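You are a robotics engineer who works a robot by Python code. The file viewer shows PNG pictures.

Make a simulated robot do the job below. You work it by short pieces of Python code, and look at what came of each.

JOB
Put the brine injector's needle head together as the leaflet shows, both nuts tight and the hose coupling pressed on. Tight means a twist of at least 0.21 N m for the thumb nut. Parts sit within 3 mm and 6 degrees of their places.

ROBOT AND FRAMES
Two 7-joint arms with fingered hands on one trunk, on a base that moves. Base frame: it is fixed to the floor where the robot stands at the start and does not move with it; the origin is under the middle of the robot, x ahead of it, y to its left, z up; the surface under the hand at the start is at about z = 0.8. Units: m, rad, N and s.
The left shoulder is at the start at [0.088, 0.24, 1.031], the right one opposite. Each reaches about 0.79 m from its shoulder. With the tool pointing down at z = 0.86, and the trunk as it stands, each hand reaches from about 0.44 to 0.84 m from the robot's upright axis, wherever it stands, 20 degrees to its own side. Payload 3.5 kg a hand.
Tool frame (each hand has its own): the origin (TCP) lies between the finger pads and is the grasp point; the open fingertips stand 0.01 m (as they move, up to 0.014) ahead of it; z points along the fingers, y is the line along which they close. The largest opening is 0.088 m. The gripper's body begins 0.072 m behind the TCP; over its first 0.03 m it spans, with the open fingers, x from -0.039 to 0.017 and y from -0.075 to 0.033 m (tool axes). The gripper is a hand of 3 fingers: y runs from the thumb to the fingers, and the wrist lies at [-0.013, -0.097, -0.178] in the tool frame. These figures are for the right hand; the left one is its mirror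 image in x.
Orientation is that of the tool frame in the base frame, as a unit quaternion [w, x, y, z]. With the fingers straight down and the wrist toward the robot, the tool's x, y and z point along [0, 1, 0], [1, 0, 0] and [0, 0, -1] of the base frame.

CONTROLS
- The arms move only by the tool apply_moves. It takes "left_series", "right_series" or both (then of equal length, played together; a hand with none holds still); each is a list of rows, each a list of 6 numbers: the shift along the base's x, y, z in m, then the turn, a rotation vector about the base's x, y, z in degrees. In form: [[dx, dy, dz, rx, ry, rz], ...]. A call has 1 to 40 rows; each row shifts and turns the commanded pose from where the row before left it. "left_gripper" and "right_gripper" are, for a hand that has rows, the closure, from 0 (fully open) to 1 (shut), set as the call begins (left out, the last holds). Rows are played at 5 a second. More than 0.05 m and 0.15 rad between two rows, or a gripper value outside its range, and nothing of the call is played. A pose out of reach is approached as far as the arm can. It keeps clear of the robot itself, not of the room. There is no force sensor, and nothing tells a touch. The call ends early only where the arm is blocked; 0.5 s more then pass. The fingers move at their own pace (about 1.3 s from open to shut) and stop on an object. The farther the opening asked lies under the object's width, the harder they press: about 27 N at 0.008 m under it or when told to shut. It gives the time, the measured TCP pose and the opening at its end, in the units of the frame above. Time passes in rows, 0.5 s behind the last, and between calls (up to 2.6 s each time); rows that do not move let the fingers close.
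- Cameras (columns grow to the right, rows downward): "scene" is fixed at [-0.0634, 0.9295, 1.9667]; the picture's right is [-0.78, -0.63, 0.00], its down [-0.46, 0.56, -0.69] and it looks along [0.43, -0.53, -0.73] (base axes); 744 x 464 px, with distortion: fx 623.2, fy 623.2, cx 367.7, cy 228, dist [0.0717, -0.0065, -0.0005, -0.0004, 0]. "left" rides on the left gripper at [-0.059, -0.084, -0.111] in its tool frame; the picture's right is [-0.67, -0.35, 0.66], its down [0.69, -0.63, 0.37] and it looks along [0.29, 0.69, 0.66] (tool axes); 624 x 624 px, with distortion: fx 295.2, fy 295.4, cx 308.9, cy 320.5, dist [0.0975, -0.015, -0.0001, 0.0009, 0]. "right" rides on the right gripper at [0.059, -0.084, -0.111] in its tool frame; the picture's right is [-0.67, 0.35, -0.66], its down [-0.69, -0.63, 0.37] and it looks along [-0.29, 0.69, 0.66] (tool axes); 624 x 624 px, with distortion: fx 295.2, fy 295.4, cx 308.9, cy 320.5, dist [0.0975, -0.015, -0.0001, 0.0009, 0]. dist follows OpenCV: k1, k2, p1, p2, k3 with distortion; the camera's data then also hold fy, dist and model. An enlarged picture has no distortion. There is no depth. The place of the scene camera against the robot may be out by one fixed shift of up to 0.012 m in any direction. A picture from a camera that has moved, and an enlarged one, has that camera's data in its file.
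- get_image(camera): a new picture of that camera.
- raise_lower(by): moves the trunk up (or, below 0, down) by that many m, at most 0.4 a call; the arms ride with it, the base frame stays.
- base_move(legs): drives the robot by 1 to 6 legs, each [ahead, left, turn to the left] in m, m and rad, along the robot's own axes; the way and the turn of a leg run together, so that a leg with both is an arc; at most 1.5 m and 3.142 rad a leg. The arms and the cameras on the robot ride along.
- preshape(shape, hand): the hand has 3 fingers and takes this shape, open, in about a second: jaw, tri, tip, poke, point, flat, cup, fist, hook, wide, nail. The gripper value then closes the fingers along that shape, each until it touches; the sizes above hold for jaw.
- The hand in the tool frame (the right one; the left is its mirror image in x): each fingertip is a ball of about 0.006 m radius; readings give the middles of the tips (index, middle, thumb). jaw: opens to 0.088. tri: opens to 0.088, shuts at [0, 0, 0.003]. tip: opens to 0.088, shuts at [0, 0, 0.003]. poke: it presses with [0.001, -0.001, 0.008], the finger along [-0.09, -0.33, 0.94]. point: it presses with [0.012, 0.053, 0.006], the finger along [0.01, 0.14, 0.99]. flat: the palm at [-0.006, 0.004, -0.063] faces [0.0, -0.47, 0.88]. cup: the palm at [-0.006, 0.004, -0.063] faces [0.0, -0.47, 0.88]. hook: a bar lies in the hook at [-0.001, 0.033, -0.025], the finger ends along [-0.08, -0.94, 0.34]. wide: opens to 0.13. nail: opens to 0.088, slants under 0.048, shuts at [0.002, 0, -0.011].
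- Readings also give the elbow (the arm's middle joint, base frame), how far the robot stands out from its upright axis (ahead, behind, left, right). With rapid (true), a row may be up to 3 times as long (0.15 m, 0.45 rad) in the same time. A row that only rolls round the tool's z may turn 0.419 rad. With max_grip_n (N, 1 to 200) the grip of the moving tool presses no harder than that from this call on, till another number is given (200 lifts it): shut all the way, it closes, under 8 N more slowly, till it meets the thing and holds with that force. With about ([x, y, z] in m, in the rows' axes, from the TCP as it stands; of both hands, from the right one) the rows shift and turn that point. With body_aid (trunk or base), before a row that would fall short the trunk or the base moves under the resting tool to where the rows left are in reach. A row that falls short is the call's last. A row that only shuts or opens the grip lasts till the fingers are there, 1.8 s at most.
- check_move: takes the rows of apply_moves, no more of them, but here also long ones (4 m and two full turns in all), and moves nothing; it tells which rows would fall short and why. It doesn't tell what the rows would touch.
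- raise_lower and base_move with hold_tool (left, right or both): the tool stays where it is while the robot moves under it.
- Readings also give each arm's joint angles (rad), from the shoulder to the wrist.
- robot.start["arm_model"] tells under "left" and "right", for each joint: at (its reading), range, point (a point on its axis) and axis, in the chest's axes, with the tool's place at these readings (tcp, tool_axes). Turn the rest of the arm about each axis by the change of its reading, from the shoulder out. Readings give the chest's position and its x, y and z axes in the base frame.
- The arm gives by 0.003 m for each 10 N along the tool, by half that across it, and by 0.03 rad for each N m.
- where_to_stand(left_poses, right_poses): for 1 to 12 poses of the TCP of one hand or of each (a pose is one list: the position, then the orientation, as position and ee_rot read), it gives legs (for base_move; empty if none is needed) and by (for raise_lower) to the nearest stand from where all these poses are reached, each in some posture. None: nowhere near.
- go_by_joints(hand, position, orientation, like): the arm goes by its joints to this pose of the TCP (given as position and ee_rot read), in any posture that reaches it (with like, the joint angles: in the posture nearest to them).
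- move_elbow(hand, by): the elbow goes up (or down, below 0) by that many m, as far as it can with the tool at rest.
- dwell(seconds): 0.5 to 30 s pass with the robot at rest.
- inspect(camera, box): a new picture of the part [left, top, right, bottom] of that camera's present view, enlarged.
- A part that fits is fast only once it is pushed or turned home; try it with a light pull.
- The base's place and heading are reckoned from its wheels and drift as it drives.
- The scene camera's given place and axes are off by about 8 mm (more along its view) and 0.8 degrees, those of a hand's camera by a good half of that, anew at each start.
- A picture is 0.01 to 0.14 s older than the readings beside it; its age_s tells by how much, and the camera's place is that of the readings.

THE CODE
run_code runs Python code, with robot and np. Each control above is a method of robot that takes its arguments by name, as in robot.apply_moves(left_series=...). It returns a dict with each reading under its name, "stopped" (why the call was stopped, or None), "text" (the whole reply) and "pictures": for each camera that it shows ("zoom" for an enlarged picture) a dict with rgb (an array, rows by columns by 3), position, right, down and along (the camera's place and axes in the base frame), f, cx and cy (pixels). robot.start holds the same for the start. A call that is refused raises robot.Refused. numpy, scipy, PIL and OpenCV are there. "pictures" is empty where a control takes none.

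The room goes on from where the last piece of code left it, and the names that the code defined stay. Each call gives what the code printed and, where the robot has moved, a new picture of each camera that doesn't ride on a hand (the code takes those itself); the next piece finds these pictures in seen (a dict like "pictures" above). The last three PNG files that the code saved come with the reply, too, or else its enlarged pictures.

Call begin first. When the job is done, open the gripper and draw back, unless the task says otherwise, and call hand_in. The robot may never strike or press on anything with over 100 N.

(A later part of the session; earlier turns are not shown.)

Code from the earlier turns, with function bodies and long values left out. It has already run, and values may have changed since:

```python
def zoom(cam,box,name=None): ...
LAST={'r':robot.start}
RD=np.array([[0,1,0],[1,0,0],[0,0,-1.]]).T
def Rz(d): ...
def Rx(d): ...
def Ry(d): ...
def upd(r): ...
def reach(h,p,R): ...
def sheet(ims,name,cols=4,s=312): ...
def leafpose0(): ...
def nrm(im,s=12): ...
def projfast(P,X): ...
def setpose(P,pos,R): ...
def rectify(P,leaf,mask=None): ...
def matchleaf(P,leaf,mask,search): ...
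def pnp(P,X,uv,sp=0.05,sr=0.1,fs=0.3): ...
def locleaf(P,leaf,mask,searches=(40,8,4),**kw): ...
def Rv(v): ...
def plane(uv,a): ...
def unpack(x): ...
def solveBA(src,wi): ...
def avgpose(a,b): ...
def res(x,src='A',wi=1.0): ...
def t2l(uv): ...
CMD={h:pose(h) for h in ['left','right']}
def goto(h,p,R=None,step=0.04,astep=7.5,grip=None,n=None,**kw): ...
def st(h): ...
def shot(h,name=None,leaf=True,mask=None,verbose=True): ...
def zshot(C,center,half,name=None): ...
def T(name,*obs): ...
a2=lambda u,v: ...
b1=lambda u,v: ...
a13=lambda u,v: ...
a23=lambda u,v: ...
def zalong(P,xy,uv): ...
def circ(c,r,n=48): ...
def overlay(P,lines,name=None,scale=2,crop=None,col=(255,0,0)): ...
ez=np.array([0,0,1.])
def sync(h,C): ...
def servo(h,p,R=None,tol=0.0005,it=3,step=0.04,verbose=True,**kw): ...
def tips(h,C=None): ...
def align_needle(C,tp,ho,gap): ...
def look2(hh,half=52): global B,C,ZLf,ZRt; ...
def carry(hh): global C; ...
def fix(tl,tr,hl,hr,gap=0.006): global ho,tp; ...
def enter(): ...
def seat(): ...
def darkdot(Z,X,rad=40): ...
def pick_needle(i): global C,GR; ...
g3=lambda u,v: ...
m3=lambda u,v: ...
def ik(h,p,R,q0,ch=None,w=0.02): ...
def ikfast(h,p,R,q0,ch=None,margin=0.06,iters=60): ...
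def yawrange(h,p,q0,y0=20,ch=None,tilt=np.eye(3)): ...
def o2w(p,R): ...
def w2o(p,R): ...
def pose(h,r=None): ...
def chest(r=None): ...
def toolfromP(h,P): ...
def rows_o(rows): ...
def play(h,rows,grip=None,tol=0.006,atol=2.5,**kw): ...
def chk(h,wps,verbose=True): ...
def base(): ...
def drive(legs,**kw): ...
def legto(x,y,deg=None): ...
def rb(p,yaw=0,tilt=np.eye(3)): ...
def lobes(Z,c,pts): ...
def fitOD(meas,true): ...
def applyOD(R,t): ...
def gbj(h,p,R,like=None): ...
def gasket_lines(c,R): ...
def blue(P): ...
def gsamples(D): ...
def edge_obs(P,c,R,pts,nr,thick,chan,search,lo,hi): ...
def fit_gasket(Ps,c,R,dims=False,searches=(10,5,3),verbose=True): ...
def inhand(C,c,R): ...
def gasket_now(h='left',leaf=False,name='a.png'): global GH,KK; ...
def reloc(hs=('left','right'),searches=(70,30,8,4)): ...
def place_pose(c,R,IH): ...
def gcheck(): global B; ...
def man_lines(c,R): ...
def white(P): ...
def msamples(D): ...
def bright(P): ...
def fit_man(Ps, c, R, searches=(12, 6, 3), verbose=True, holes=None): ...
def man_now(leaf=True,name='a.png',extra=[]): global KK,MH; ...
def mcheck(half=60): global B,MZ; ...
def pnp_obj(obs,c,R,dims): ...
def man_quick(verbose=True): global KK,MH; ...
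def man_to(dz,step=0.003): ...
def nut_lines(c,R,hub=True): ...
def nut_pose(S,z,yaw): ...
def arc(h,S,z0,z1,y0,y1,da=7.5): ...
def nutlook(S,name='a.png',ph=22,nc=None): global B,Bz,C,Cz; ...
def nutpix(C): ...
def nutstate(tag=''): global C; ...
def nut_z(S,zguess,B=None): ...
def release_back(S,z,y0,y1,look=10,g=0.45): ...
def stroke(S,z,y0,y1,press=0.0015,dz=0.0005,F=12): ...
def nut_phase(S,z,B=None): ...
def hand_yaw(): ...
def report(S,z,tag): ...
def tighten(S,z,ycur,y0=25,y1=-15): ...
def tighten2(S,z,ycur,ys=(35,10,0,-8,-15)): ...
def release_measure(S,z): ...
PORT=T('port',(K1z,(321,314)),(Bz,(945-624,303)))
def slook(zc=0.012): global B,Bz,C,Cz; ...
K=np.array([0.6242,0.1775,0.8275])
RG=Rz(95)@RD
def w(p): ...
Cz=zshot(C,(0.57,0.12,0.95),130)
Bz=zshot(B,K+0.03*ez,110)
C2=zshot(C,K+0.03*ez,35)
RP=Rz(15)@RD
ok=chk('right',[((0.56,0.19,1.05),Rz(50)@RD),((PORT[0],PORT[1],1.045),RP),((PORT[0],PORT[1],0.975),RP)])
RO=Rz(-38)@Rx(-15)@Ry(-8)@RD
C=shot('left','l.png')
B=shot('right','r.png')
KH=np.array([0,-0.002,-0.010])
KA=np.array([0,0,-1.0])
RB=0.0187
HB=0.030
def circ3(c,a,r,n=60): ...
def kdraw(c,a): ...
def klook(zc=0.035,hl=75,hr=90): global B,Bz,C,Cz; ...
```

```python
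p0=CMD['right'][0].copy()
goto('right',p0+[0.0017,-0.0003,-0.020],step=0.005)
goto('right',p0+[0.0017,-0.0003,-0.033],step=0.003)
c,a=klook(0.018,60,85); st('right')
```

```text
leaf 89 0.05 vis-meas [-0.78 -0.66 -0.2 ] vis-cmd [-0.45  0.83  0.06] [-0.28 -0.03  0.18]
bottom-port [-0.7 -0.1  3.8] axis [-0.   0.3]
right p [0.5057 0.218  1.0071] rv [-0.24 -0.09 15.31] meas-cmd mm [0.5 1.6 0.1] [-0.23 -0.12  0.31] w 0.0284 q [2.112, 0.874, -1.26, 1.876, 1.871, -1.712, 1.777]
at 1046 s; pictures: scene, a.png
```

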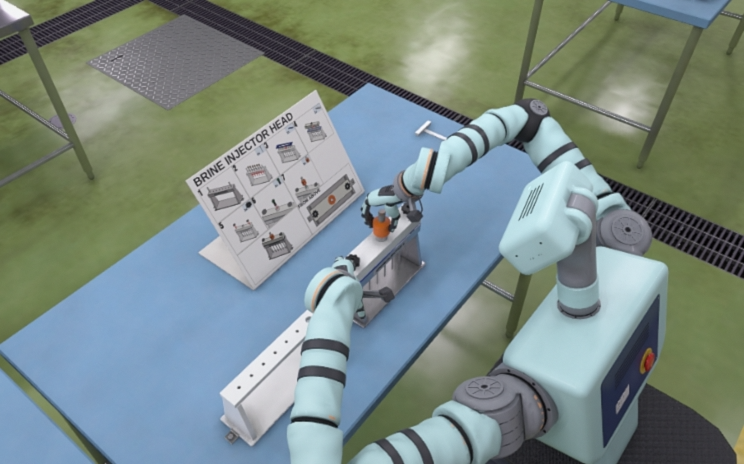

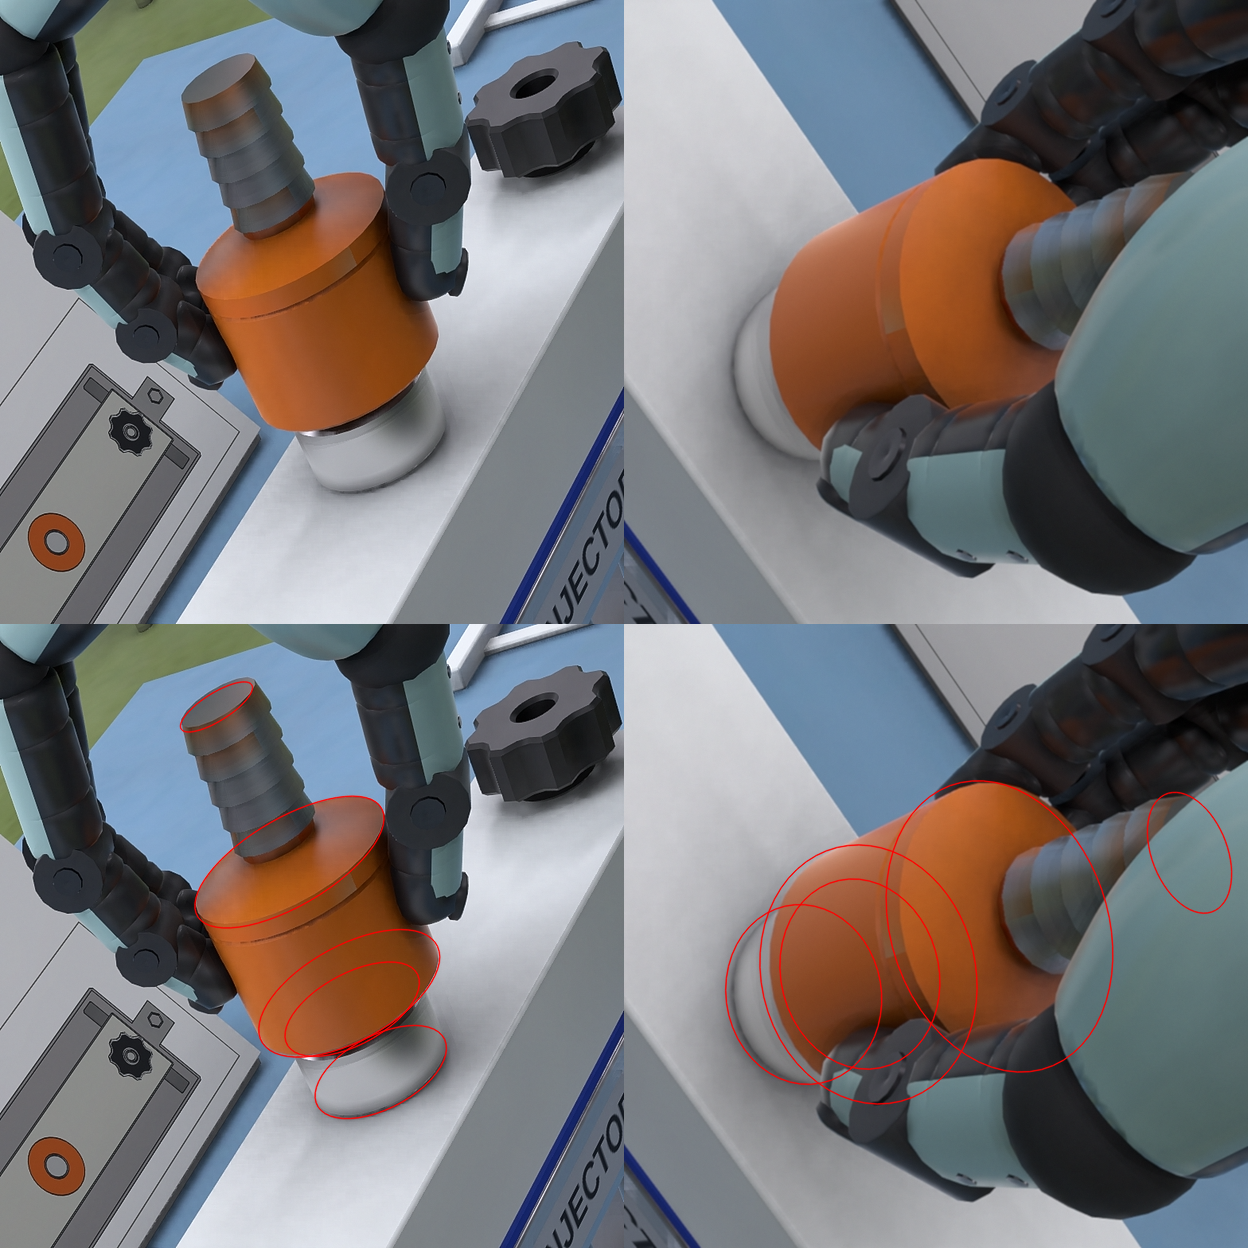

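```python
p0=CMD['right'][0].copy()
goto('right',p0+[0.0005,0,-0.002],step=0.002)
goto('right',p0+[0.0005,0,-0.012],step=0.002)
c,a=klook(0.012,60,85); st('right')
```

```text
leaf 93 0.06 vis-meas [ 0.24 -0.01 -0.89] vis-cmd [-0.61  0.98 -0.07] [-0.28 -0.02  0.16]
bottom-port [-0.3  0.1 -8.3] axis [-0.   0.3]
right p [0.5059 0.2185 0.9964] rv [-0.32 -0.01 15.23] meas-cmd mm [0.2 2.1 1.4] [-0.32 -0.05  0.23] w 0.0231 q [2.089, 0.871, -1.269, 1.894, 1.838, -1.696, 1.789]
at 1051 s; pictures: scene, a.png
```

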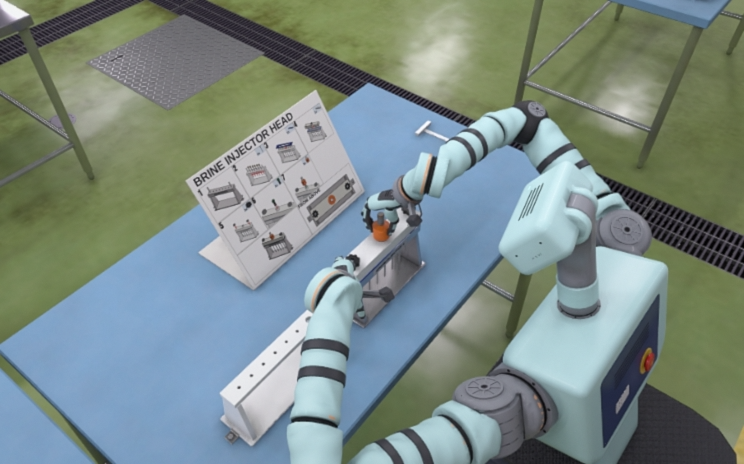

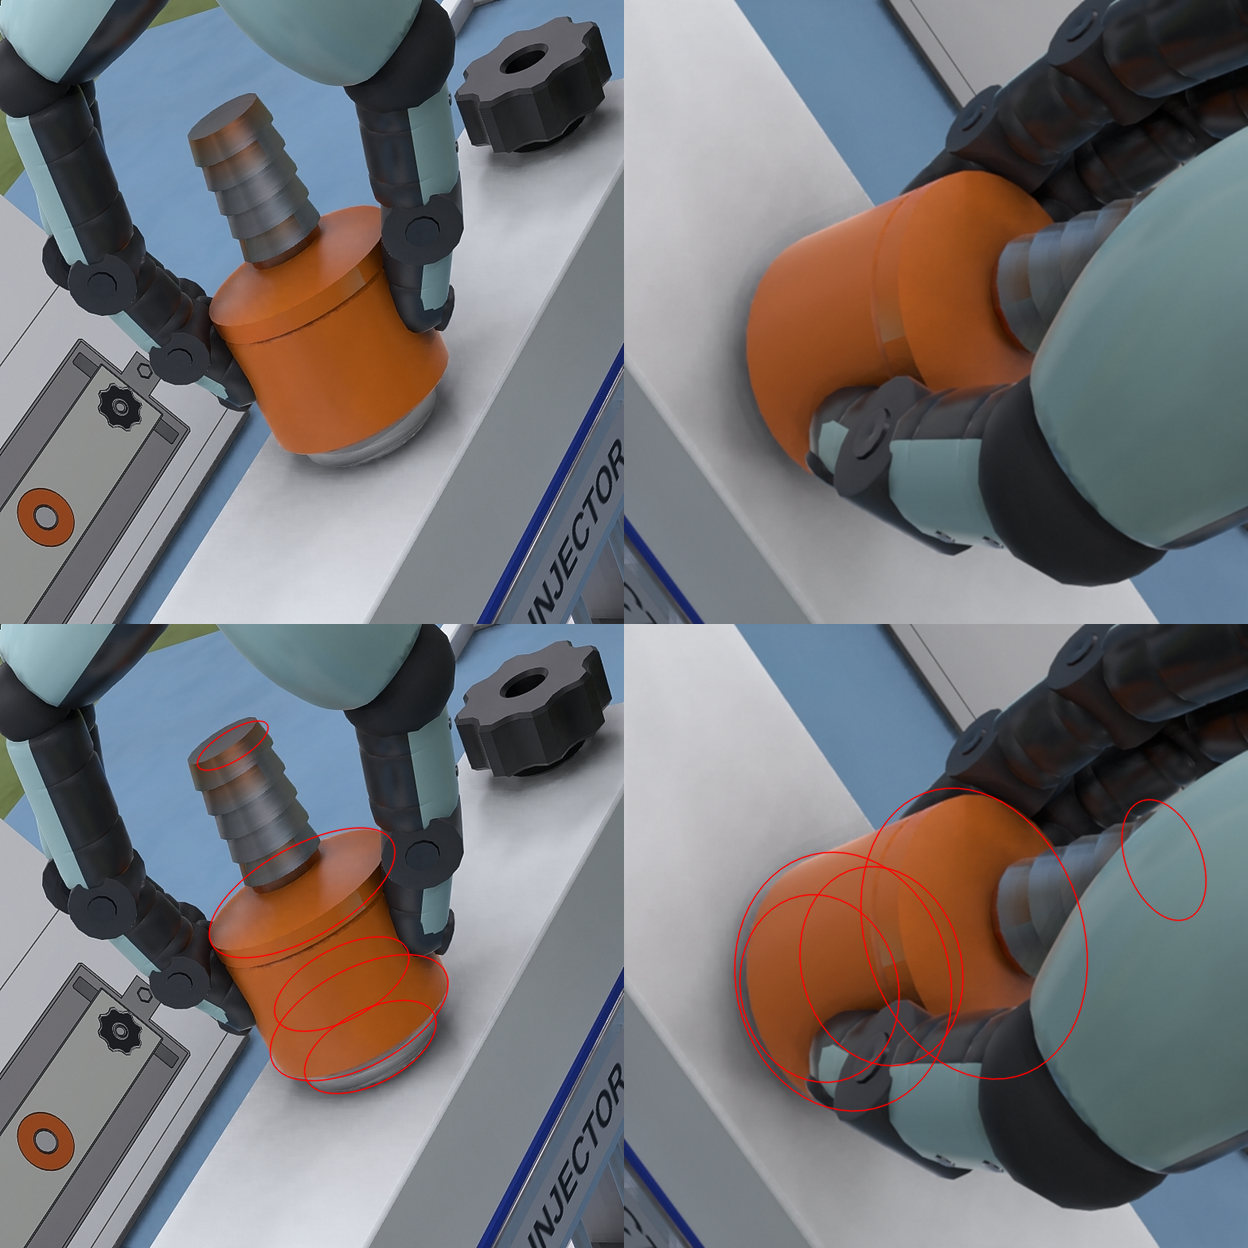

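```python
p0=CMD['right'][0].copy()
goto('right',p0+[0,0,-0.007],step=0.001)
c,a=klook(0.012,60,85); st('right'); print(LAST['r']['right_fingertips'])
```

```text
leaf 94 0.05 vis-meas [-0.27 -0.92 -0.21] vis-cmd [-0.91  0.82  2.41] [-0.32  0.01  0.14]
bottom-port [ -0.6  -0.1 -12.8] axis [0.  0.3]
right p [0.5051 0.2184 0.9912] rv [-0.32 -0.17 15.31] meas-cmd mm [-0.6  2.   3.2] [-0.29 -0.21  0.31] w 0.0223 q [2.08, 0.869, -1.271, 1.899, 1.822, -1.689, 1.791]
[[0.0079, 0.0152, 0.0024], [-0.0072, 0.0184, 0.0036], [0.0, -0.021, 0.0018]]
at 1056 s; pictures: scene, a.png
```

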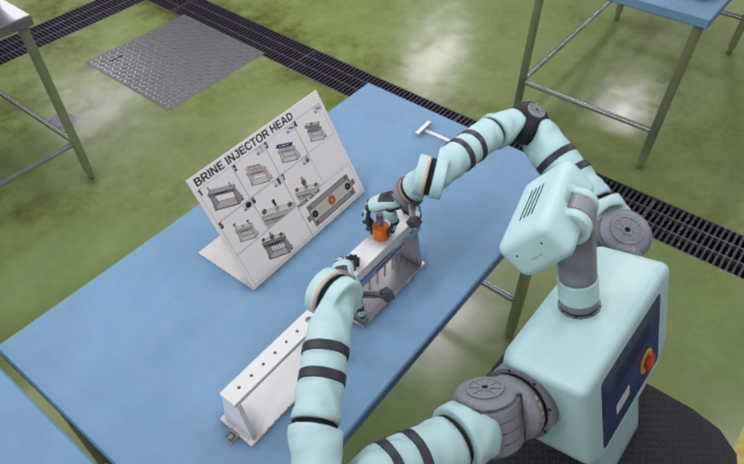

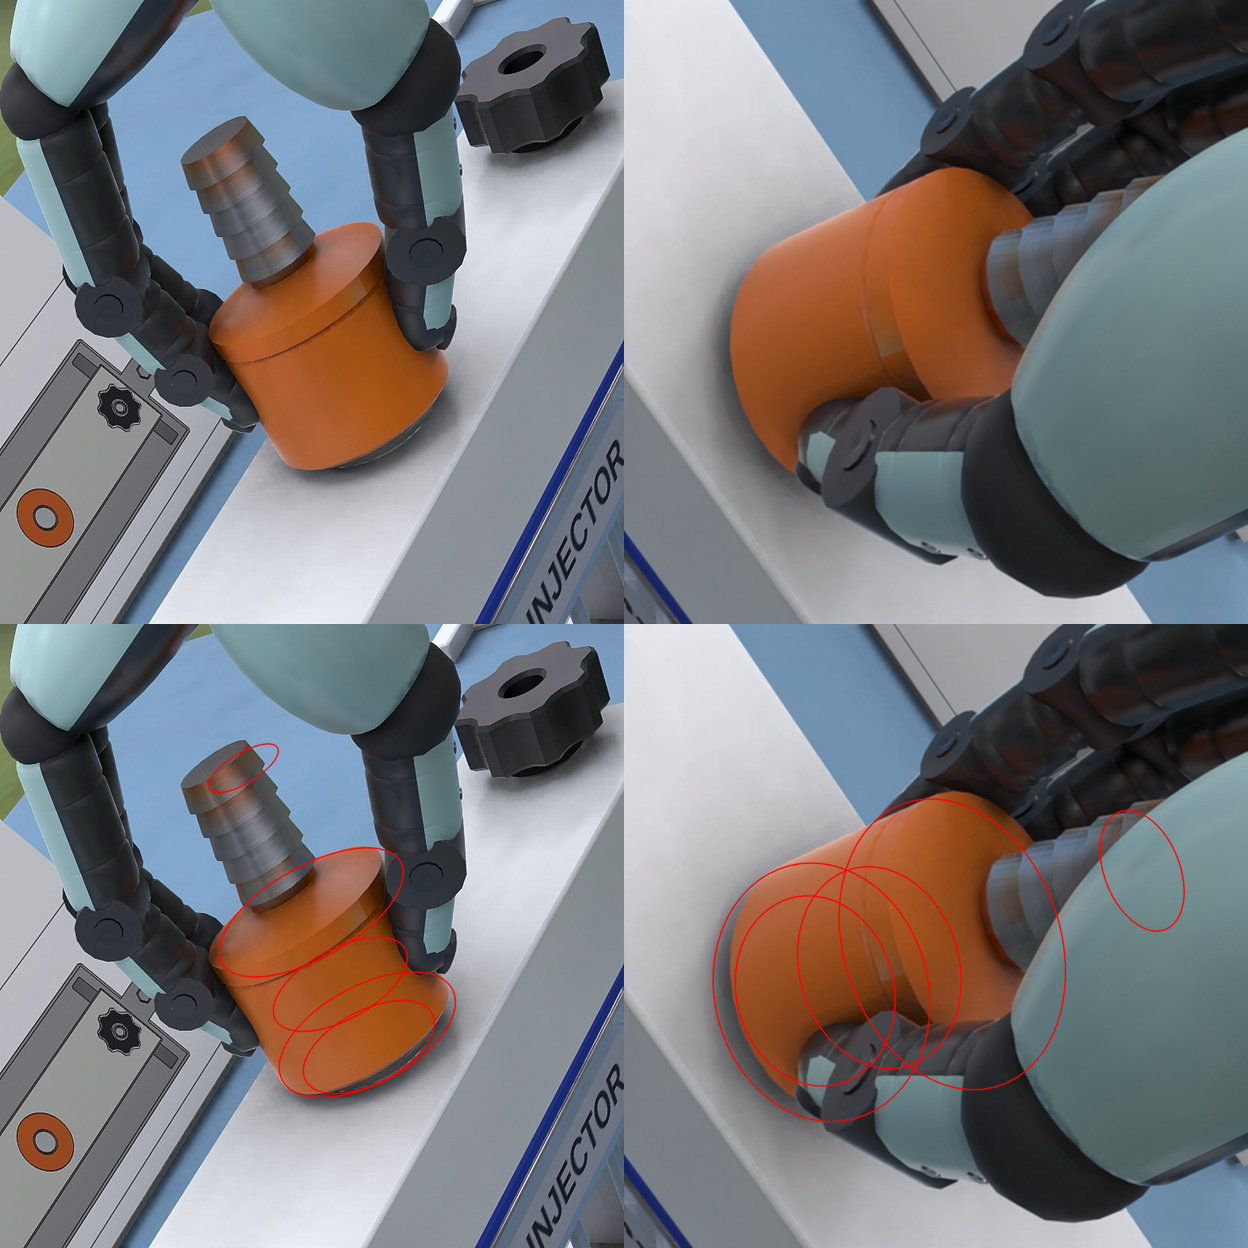

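```python
p0=CMD['right'][0].copy()
goto('right',p0+[0,0,0.002],step=0.001)
play('right',[[0]*6]*3,0.35)
goto('right',CMD['right'][0]+[0,0,0.03],step=0.008)
def kview(zb=-0.012,hl=60,hr=85):
    global C,B,Cz,Bz
    C=shot('left',verbose=False); B=shot('right'); Cz=zshot(C,PORT+0.012*ez,hl); Bz=zshot(B,PORT+0.012*ez,hr)
    kdraw(PORT+(zb+HB)*ez,ez)
kview(); st('right')
```

```text
leaf 87 0.05 vis-meas [ 0.1  -0.43  0.88] vis-cmd [-0.39  1.16  0.3 ] [-0.28 -0.03  0.19]
right p [0.505  0.218  1.0188] rv [-0.41  0.07 15.23] meas-cmd mm [-0.7  1.6 -1.2] [-0.41  0.01  0.23] w 0.0578 q [2.138, 0.876, -1.255, 1.855, 1.904, -1.723, 1.763]
at 1064 s; pictures: scene, a.png
```

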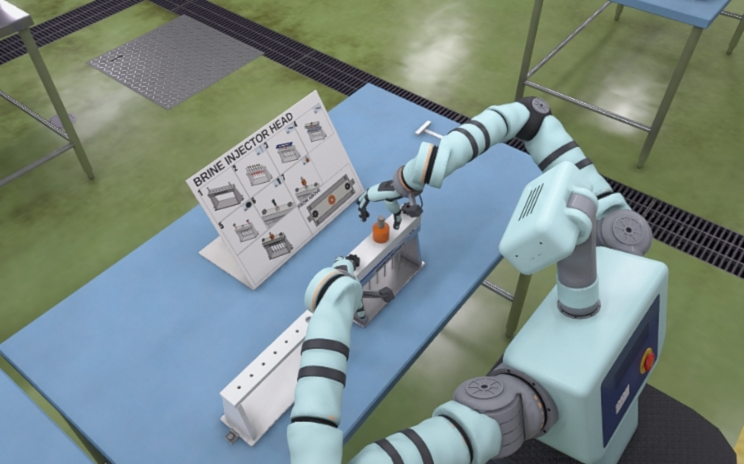

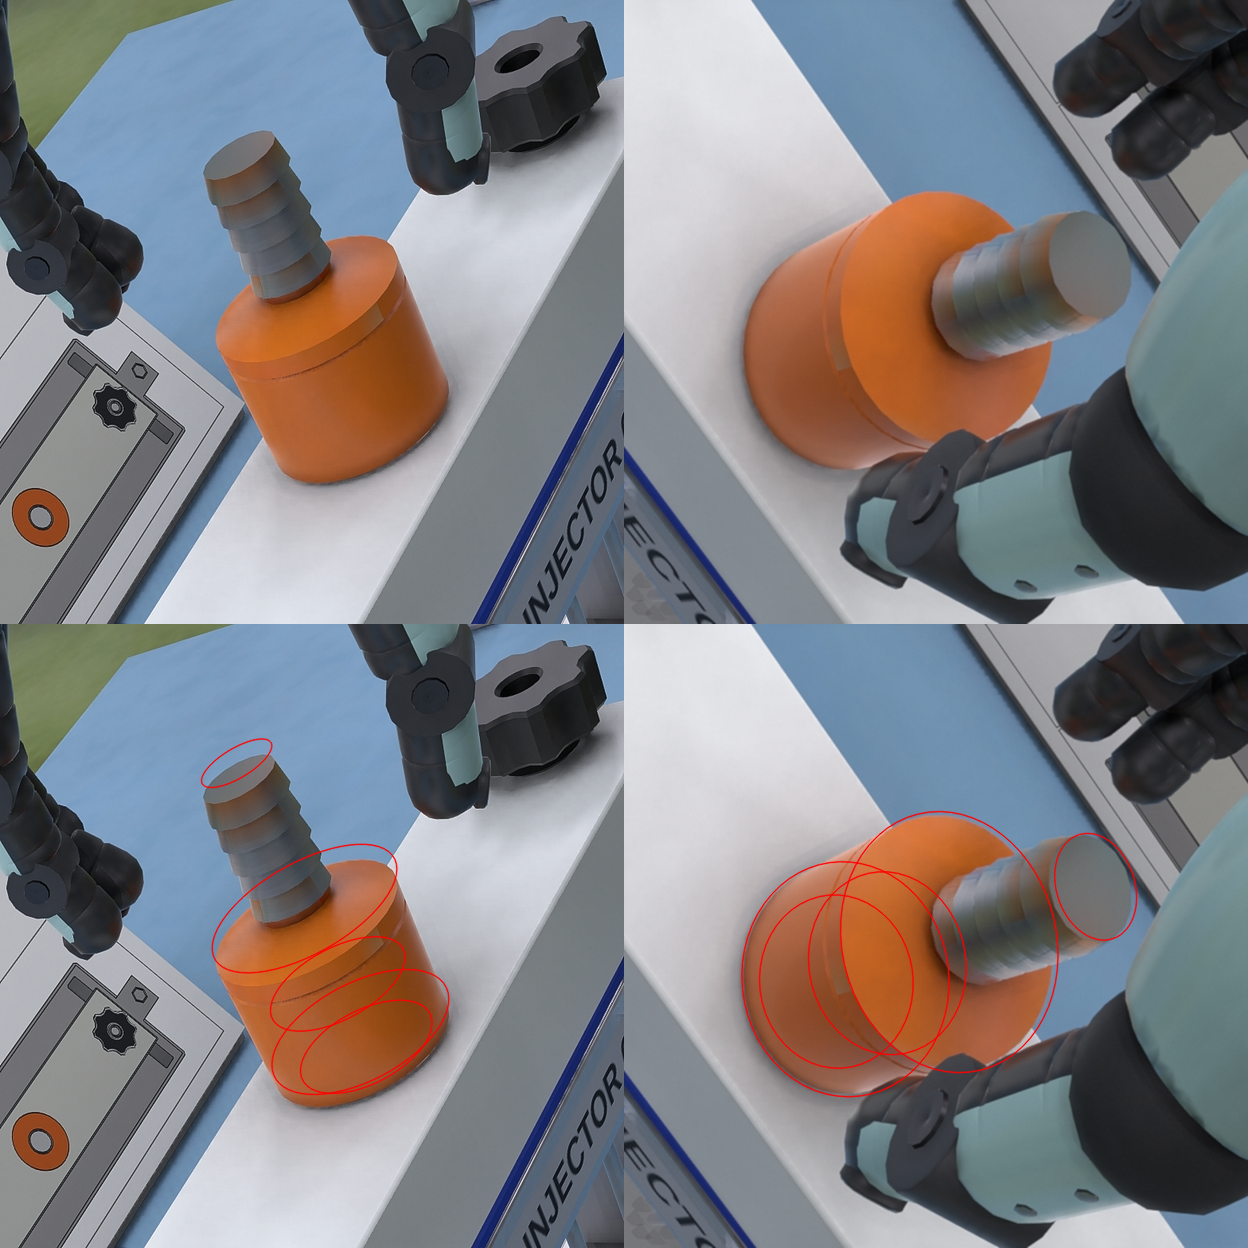

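```python
n0=T('nip',(Cz,(240,155)),(Bz,(466,265))); print((n0-PORT)*1000)
C_ref,Cz_ref=C,Cz
goto('right',np.array([n0[0],n0[1],n0[2]+0.025]),step=0.01)
play('right',[[0]*6]*2,1.0,max_grip_n=27)
B=servo('right',np.array([n0[0]+0.0,n0[1],n0[2]+0.014]),RP,step=0.005)
print(LAST['r']['right_fingertips'])
kview(-0.0155)
```

```text
nip [0.5051 0.2158 1.0287] [0.24 0.24]
[ 1.6162 -0.8861 45.4554]
  servo True [-1.14  0.91  0.04] [-0.28 -0.    0.2 ]
  servo True [0.14 0.13 0.09] [ 0.11  0.03 -0.17]
[[0.0071, -0.0011, 0.0018], [-0.0087, -0.0006, 0.0016], [0.0, 0.0021, 0.0001]]
 leaf 84 0.05 vis-meas [0.29 0.   0.11] vis-cmd [0.   0.06 0.01] [-0.02 -0.01  0.02]
at 1074 s; pictures: scene, a.png
```

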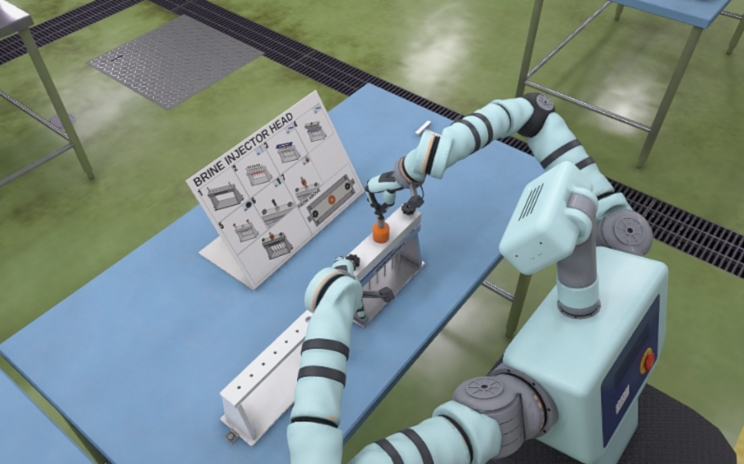

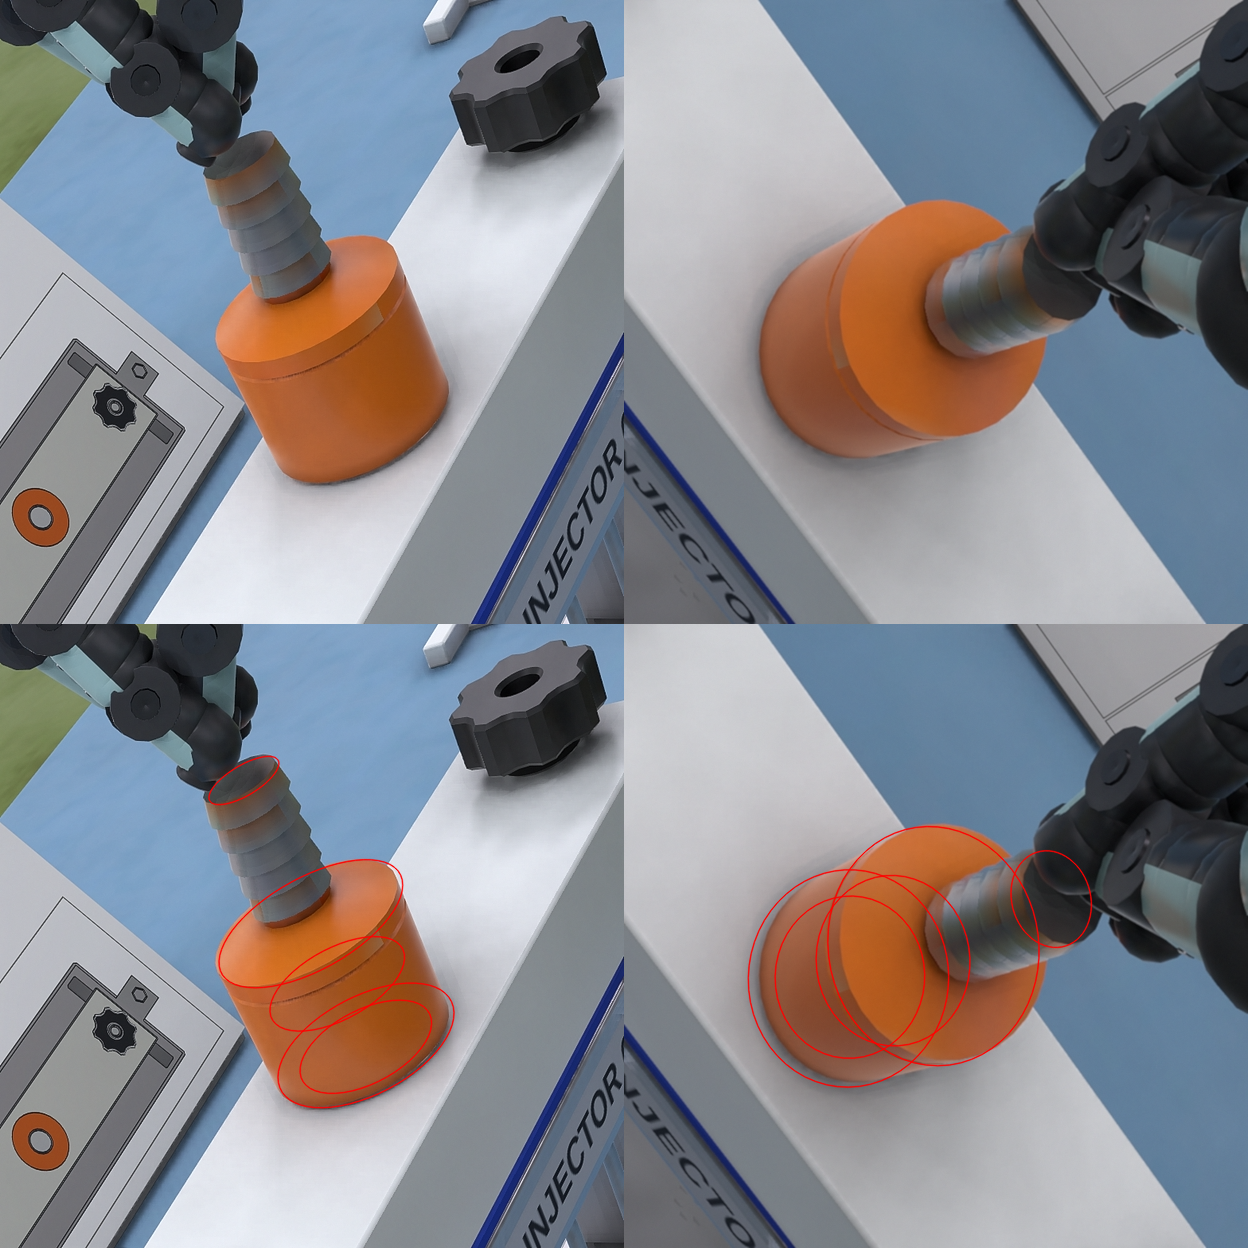

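```python
play('right',[[0]*6]*3,0.55)
PX=np.array([0.5046,0.2163,1.0085])
B=servo('right',PX,RP,step=0.008)
play('right',[[0]*6]*2,1.0,max_grip_n=15); print(LAST['r']['right_fingertips'],LAST['r']['right_width'])
B=shot('right')
for d in (0.003,0.006):
    goto('right',PX-d*ez,step=0.0015,tol=0.02,atol=5)
    B=shot('right'); print(d,'tool',((B['tool'][0]-PX)*1000).round(2),LAST['r']['right_fingertips'])
kview(-0.0155)
```

```text
servo True [ 0.   -0.08 -1.54] [ 0.1   0.03 -0.18]
  servo True [0.27 0.39 0.7 ] [ 0.09  0.02 -0.18]
  servo True [-0.18 -0.29 -0.24] [-0.29 -0.11  0.2 ]
[[0.0087, 0.0163, 0.0032], [-0.0071, 0.0122, 0.0017], [-0.0012, -0.017, 0.0031]] 0.0172
 leaf 88 0.05 vis-meas [-0.4  -0.23  0.61] vis-cmd [-0.16  0.32  0.82] [ 0.   -0.02 -0.03]
 leaf 88 0.05 vis-meas [-0.42 -0.15  0.12] vis-cmd [-0.98 -0.22  3.22] [ 0.08 -0.11 -0.05]
0.003 tool [-0.98 -0.22  0.22] [[0.0081, 0.0167, 0.0031], [-0.0071, 0.0091, -0.0002], [-0.0012, -0.017, 0.0031]]
 leaf 88 0.05 vis-meas [ 0.1  -0.54 -0.03] vis-cmd [-0.88 -0.14  5.71] [ 0.14 -0.15 -0.02]
0.006 tool [-0.88 -0.14 -0.29] [[0.0079, 0.0158, 0.0036], [-0.0068, 0.009, -0.0004], [-0.0012, -0.017, 0.0031]]
 leaf 88 0.05 vis-meas [ 0.13 -0.42 -0.15] vis-cmd [-0.76 -0.01  5.58] [ 0.13 -0.09 -0.03]
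at 1089 s; pictures: scene, a.png
```

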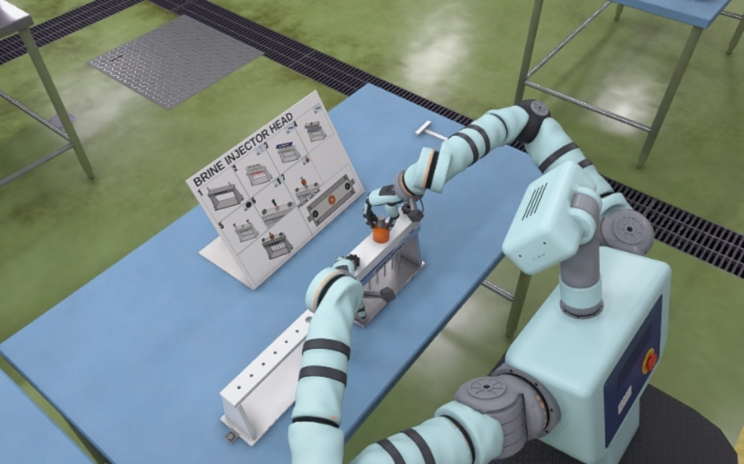

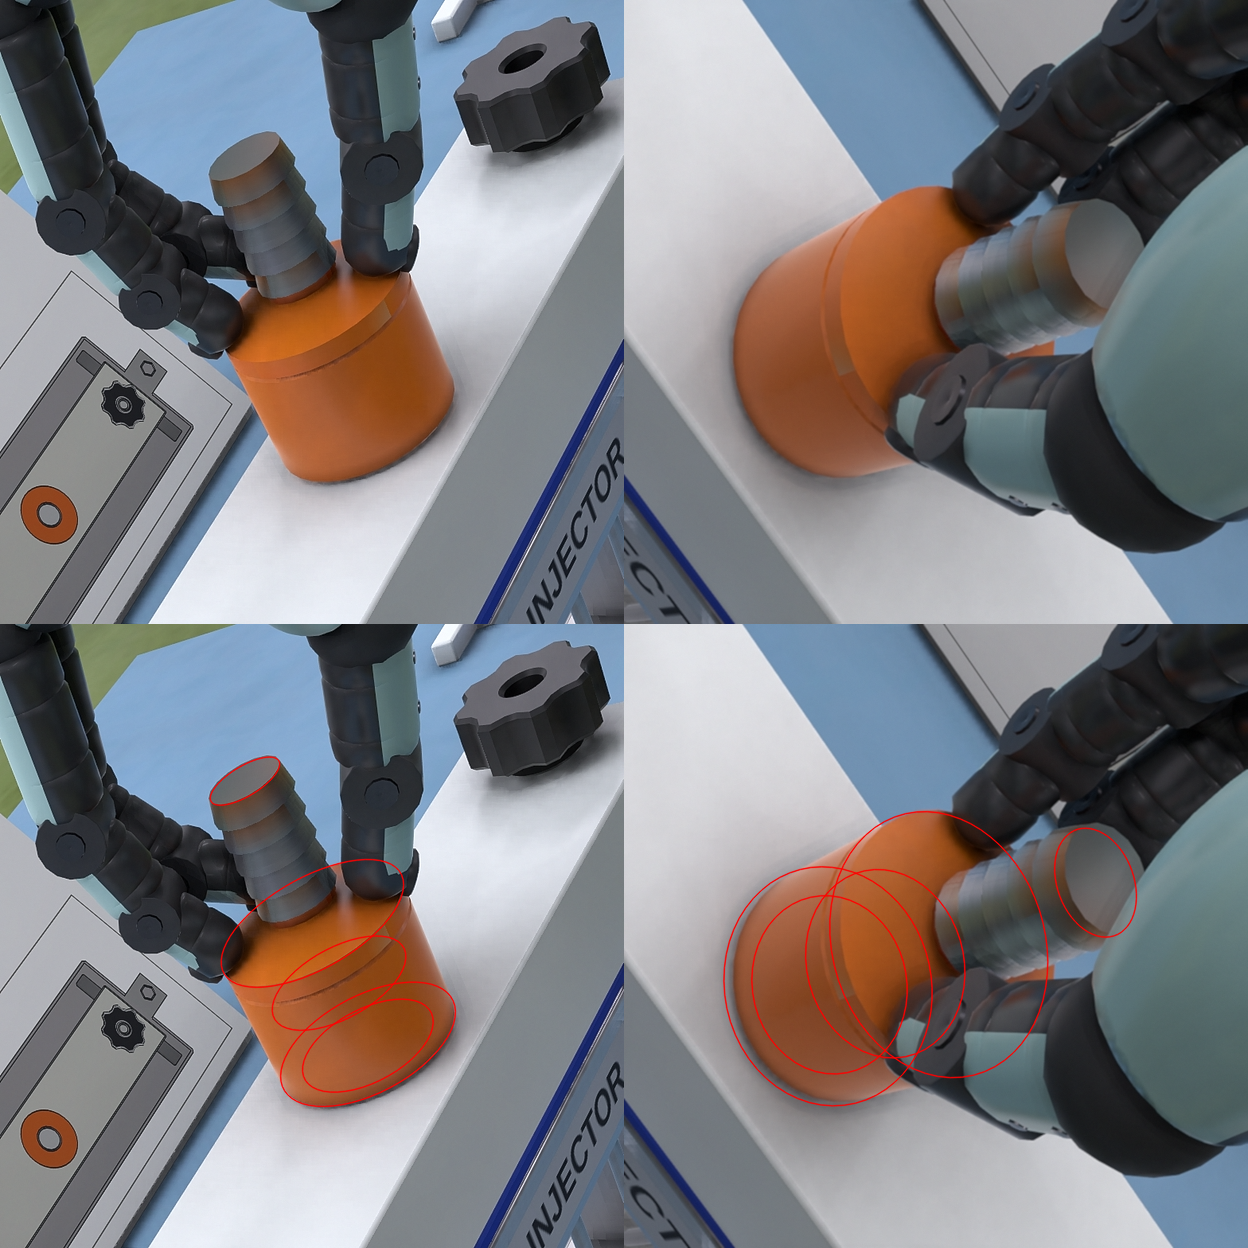

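```python
for d in (0.009,0.0125):
    goto('right',PX-d*ez,step=0.0015,tol=0.02,atol=5)
    B=shot('right'); print(d,'tool',((B['tool'][0]-PX)*1000).round(2),LAST['r']['right_fingertips'])
kview(-0.0155)
goto('right',PX+0.001*ez,step=0.003,tol=0.02,atol=5); st('right')
```

```text
leaf 88 0.05 vis-meas [ 0.12 -0.69 -0.16] vis-cmd [-1.04 -0.13  8.54] [ 0.17 -0.23 -0.04]
0.009 tool [-1.04 -0.13 -0.46] [[0.0079, 0.0158, 0.0036], [-0.0068, 0.009, -0.0004], [-0.0011, -0.0158, 0.0021]]
 leaf 88 0.05 vis-meas [-0.11 -0.54 -0.13] vis-cmd [-0.78  0.   11.54] [ 0.22 -0.32 -0.06]
0.0125 tool [-0.78  0.   -0.96] [[0.008, 0.0165, 0.0033], [-0.0068, 0.009, -0.0004], [-0.0011, -0.0158, 0.0021]]
 leaf 88 0.06 vis-meas [-0.09 -0.53 -0.19] vis-cmd [-0.74  0.   11.51] [ 0.22 -0.3  -0.06]
right p [0.5046 0.2157 1.0078] rv [-0.4  -0.1  15.31] meas-cmd mm [-0.  -0.6 -1.7] [-0.1  -0.03  0.11] w 0.017 q [2.094, 0.873, -1.246, 1.88, 1.868, -1.723, 1.78]
at 1096 s; pictures: scene, a.png
```

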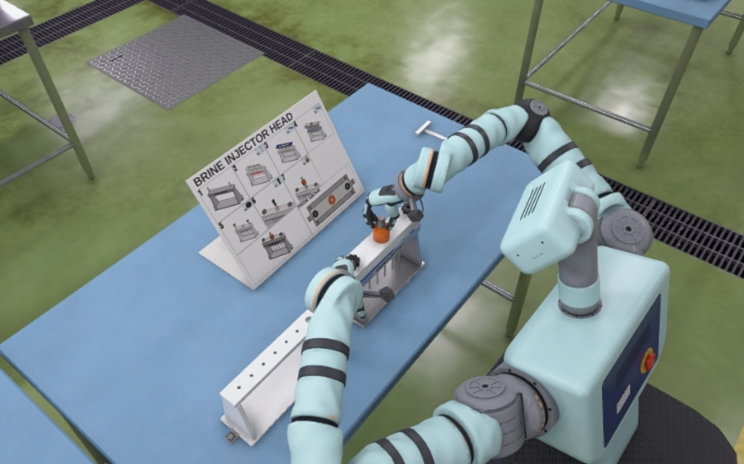

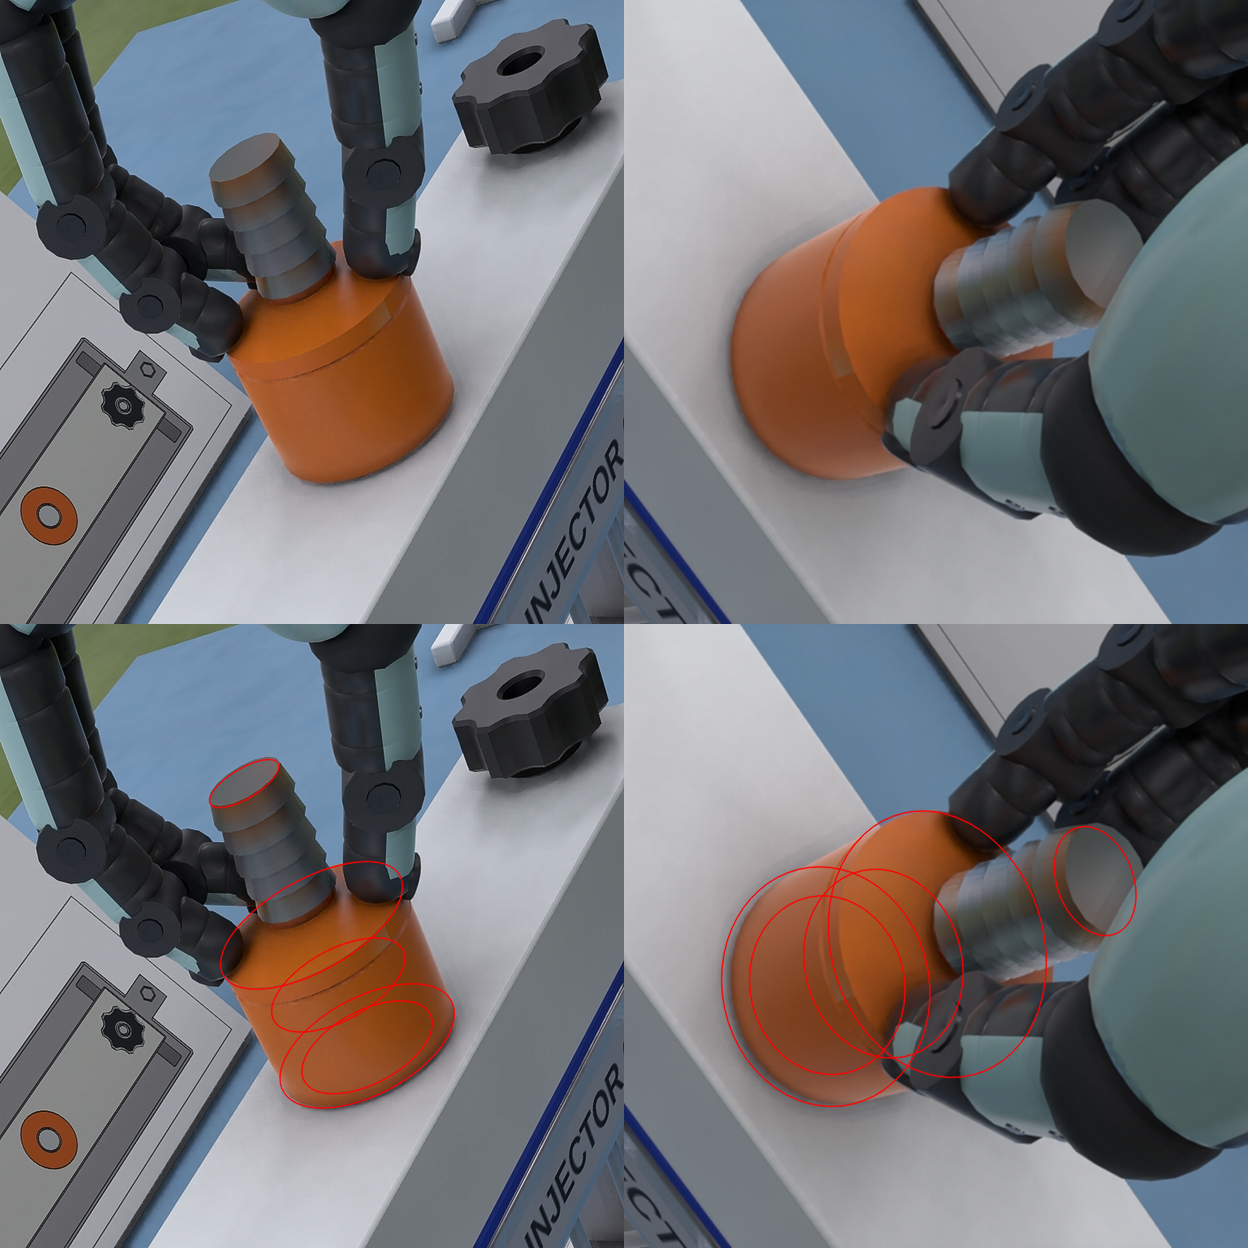

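```python
play('right',[[0]*6]*3,0.6)
PY=np.array([0.5040,0.2165,1.016])
B=servo('right',PY,RP,step=0.004,it=1)
play('right',[[0]*6]*2,1.0,max_grip_n=6); print(LAST['r']['right_fingertips'],LAST['r']['right_width'])
ims=[]
def lk():
    C=shot('left',verbose=False); Z=zoom('left',[315,150,415,250]); ims.append(Z['rgb'])
B=shot('right'); lk(); p0=CMD['right'][0].copy(); t0=B['tool'][0].copy()
for d in (0.0015,0.003):
    goto('right',p0+d*ez,step=0.0008,tol=0.02,atol=5)
    B=shot('right'); print(d,'tool',((B['tool'][0]-t0)*1000).round(2),LAST['r']['right_fingertips']); lk()
sheet(ims,'a.png',3,520)
```

```text
servo True [ 0.24 -0.19  0.6 ] [0.08 0.21 0.18]
  servo True [ 0.55  0.44 -0.16] [ 0.29 -0.1  -0.29]
[[0.0081, 0.0071, 0.0043], [-0.0072, 0.0085, 0.0035], [-0.0003, -0.0143, 0.0024]] 0.0077
 leaf 87 0.05 vis-meas [ 0.45 -0.24  0.26] vis-cmd [ 0.34  0.03 -0.09] [ 0.04 -0.02  0.  ]
 leaf 87 0.06 vis-meas [ 0.86 -0.52 -0.48] vis-cmd [ 0.04  0.39 -0.85] [ 0.01  0.01 -0.02]
0.0015 tool [-0.29  0.37  0.74] [[0.0083, 0.0067, 0.0045], [-0.0077, 0.0083, 0.003], [0.0003, -0.0146, 0.0033]]
 leaf 87 0.05 vis-meas [ 0.88 -0.51 -0.32] vis-cmd [ 0.03  0.4  -1.78] [ 0.02  0.01 -0.03]
0.003 tool [-0.31  0.37  1.32] [[0.0083, 0.0067, 0.0045], [-0.0077, 0.0083, 0.003], [0.0003, -0.0146, 0.0033]]
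at 1110 s; pictures: scene, a.png
```

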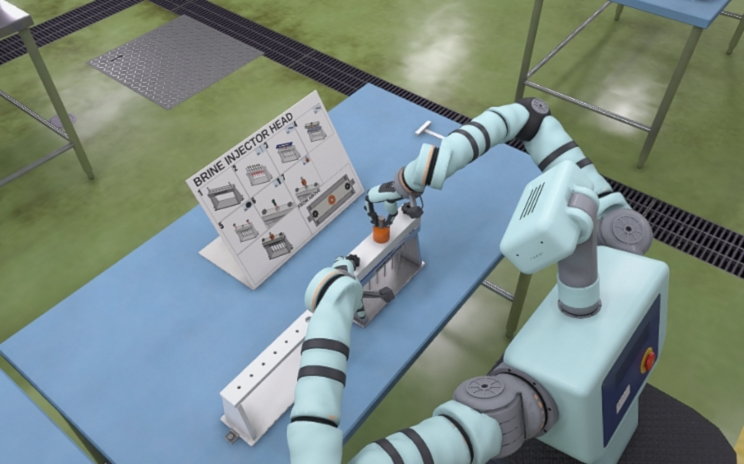

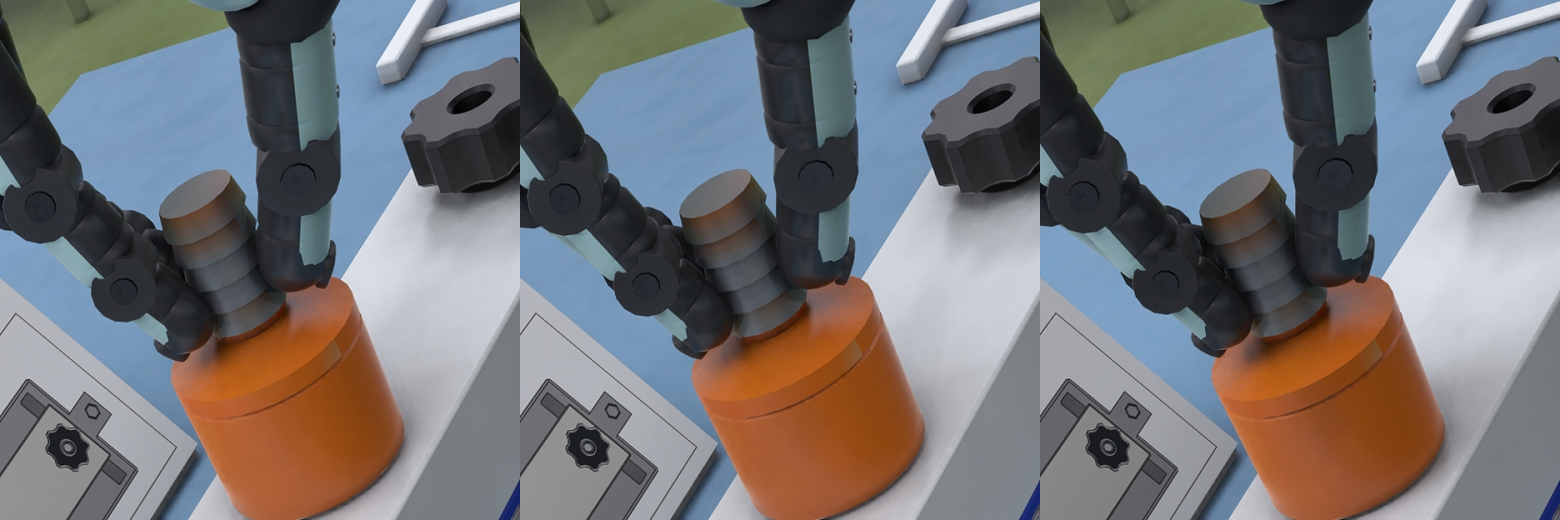

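```python
goto('right',p0-0.001*ez,step=0.001,tol=0.02,atol=5)
play('right',[[0]*6]*3,0.45)
goto('right',p0+0.06*ez,step=0.01)
RR=Rz(38)@Rx(15)@Ry(-5)@RD
goto('right',(0.44,-0.03,1.08),RR,grip=0.0)
goto('right',(0.42,0.0,1.04),RR)
C=shot('left','l.png'); B=shot('right','r.png')
Cz=zshot(C,PORT-0.03*ez,125); Bz=zshot(B,PORT-0.03*ez,135)
C2=zshot(C,PORT+0.012*ez,55); B2=zshot(B,PORT+0.012*ez,55)
sheet([Cz['rgb'],Bz['rgb'],C2['rgb'],B2['rgb']],'a.png',2,624)
```

```text
leaf 68 0.05 vis-meas [-0.6  -1.06 -0.1 ] vis-cmd [-0.93 -1.24 -0.49] [ 0.04  0.35 -0.05]
 leaf 99 0.06 vis-meas [-0.02 -0.44 -0.5 ] vis-cmd [-1.03 -1.92 -0.06] [-0.22 -0.31 -0.14]
at 1121 s; pictures: scene, l.png, r.png, a.png
```

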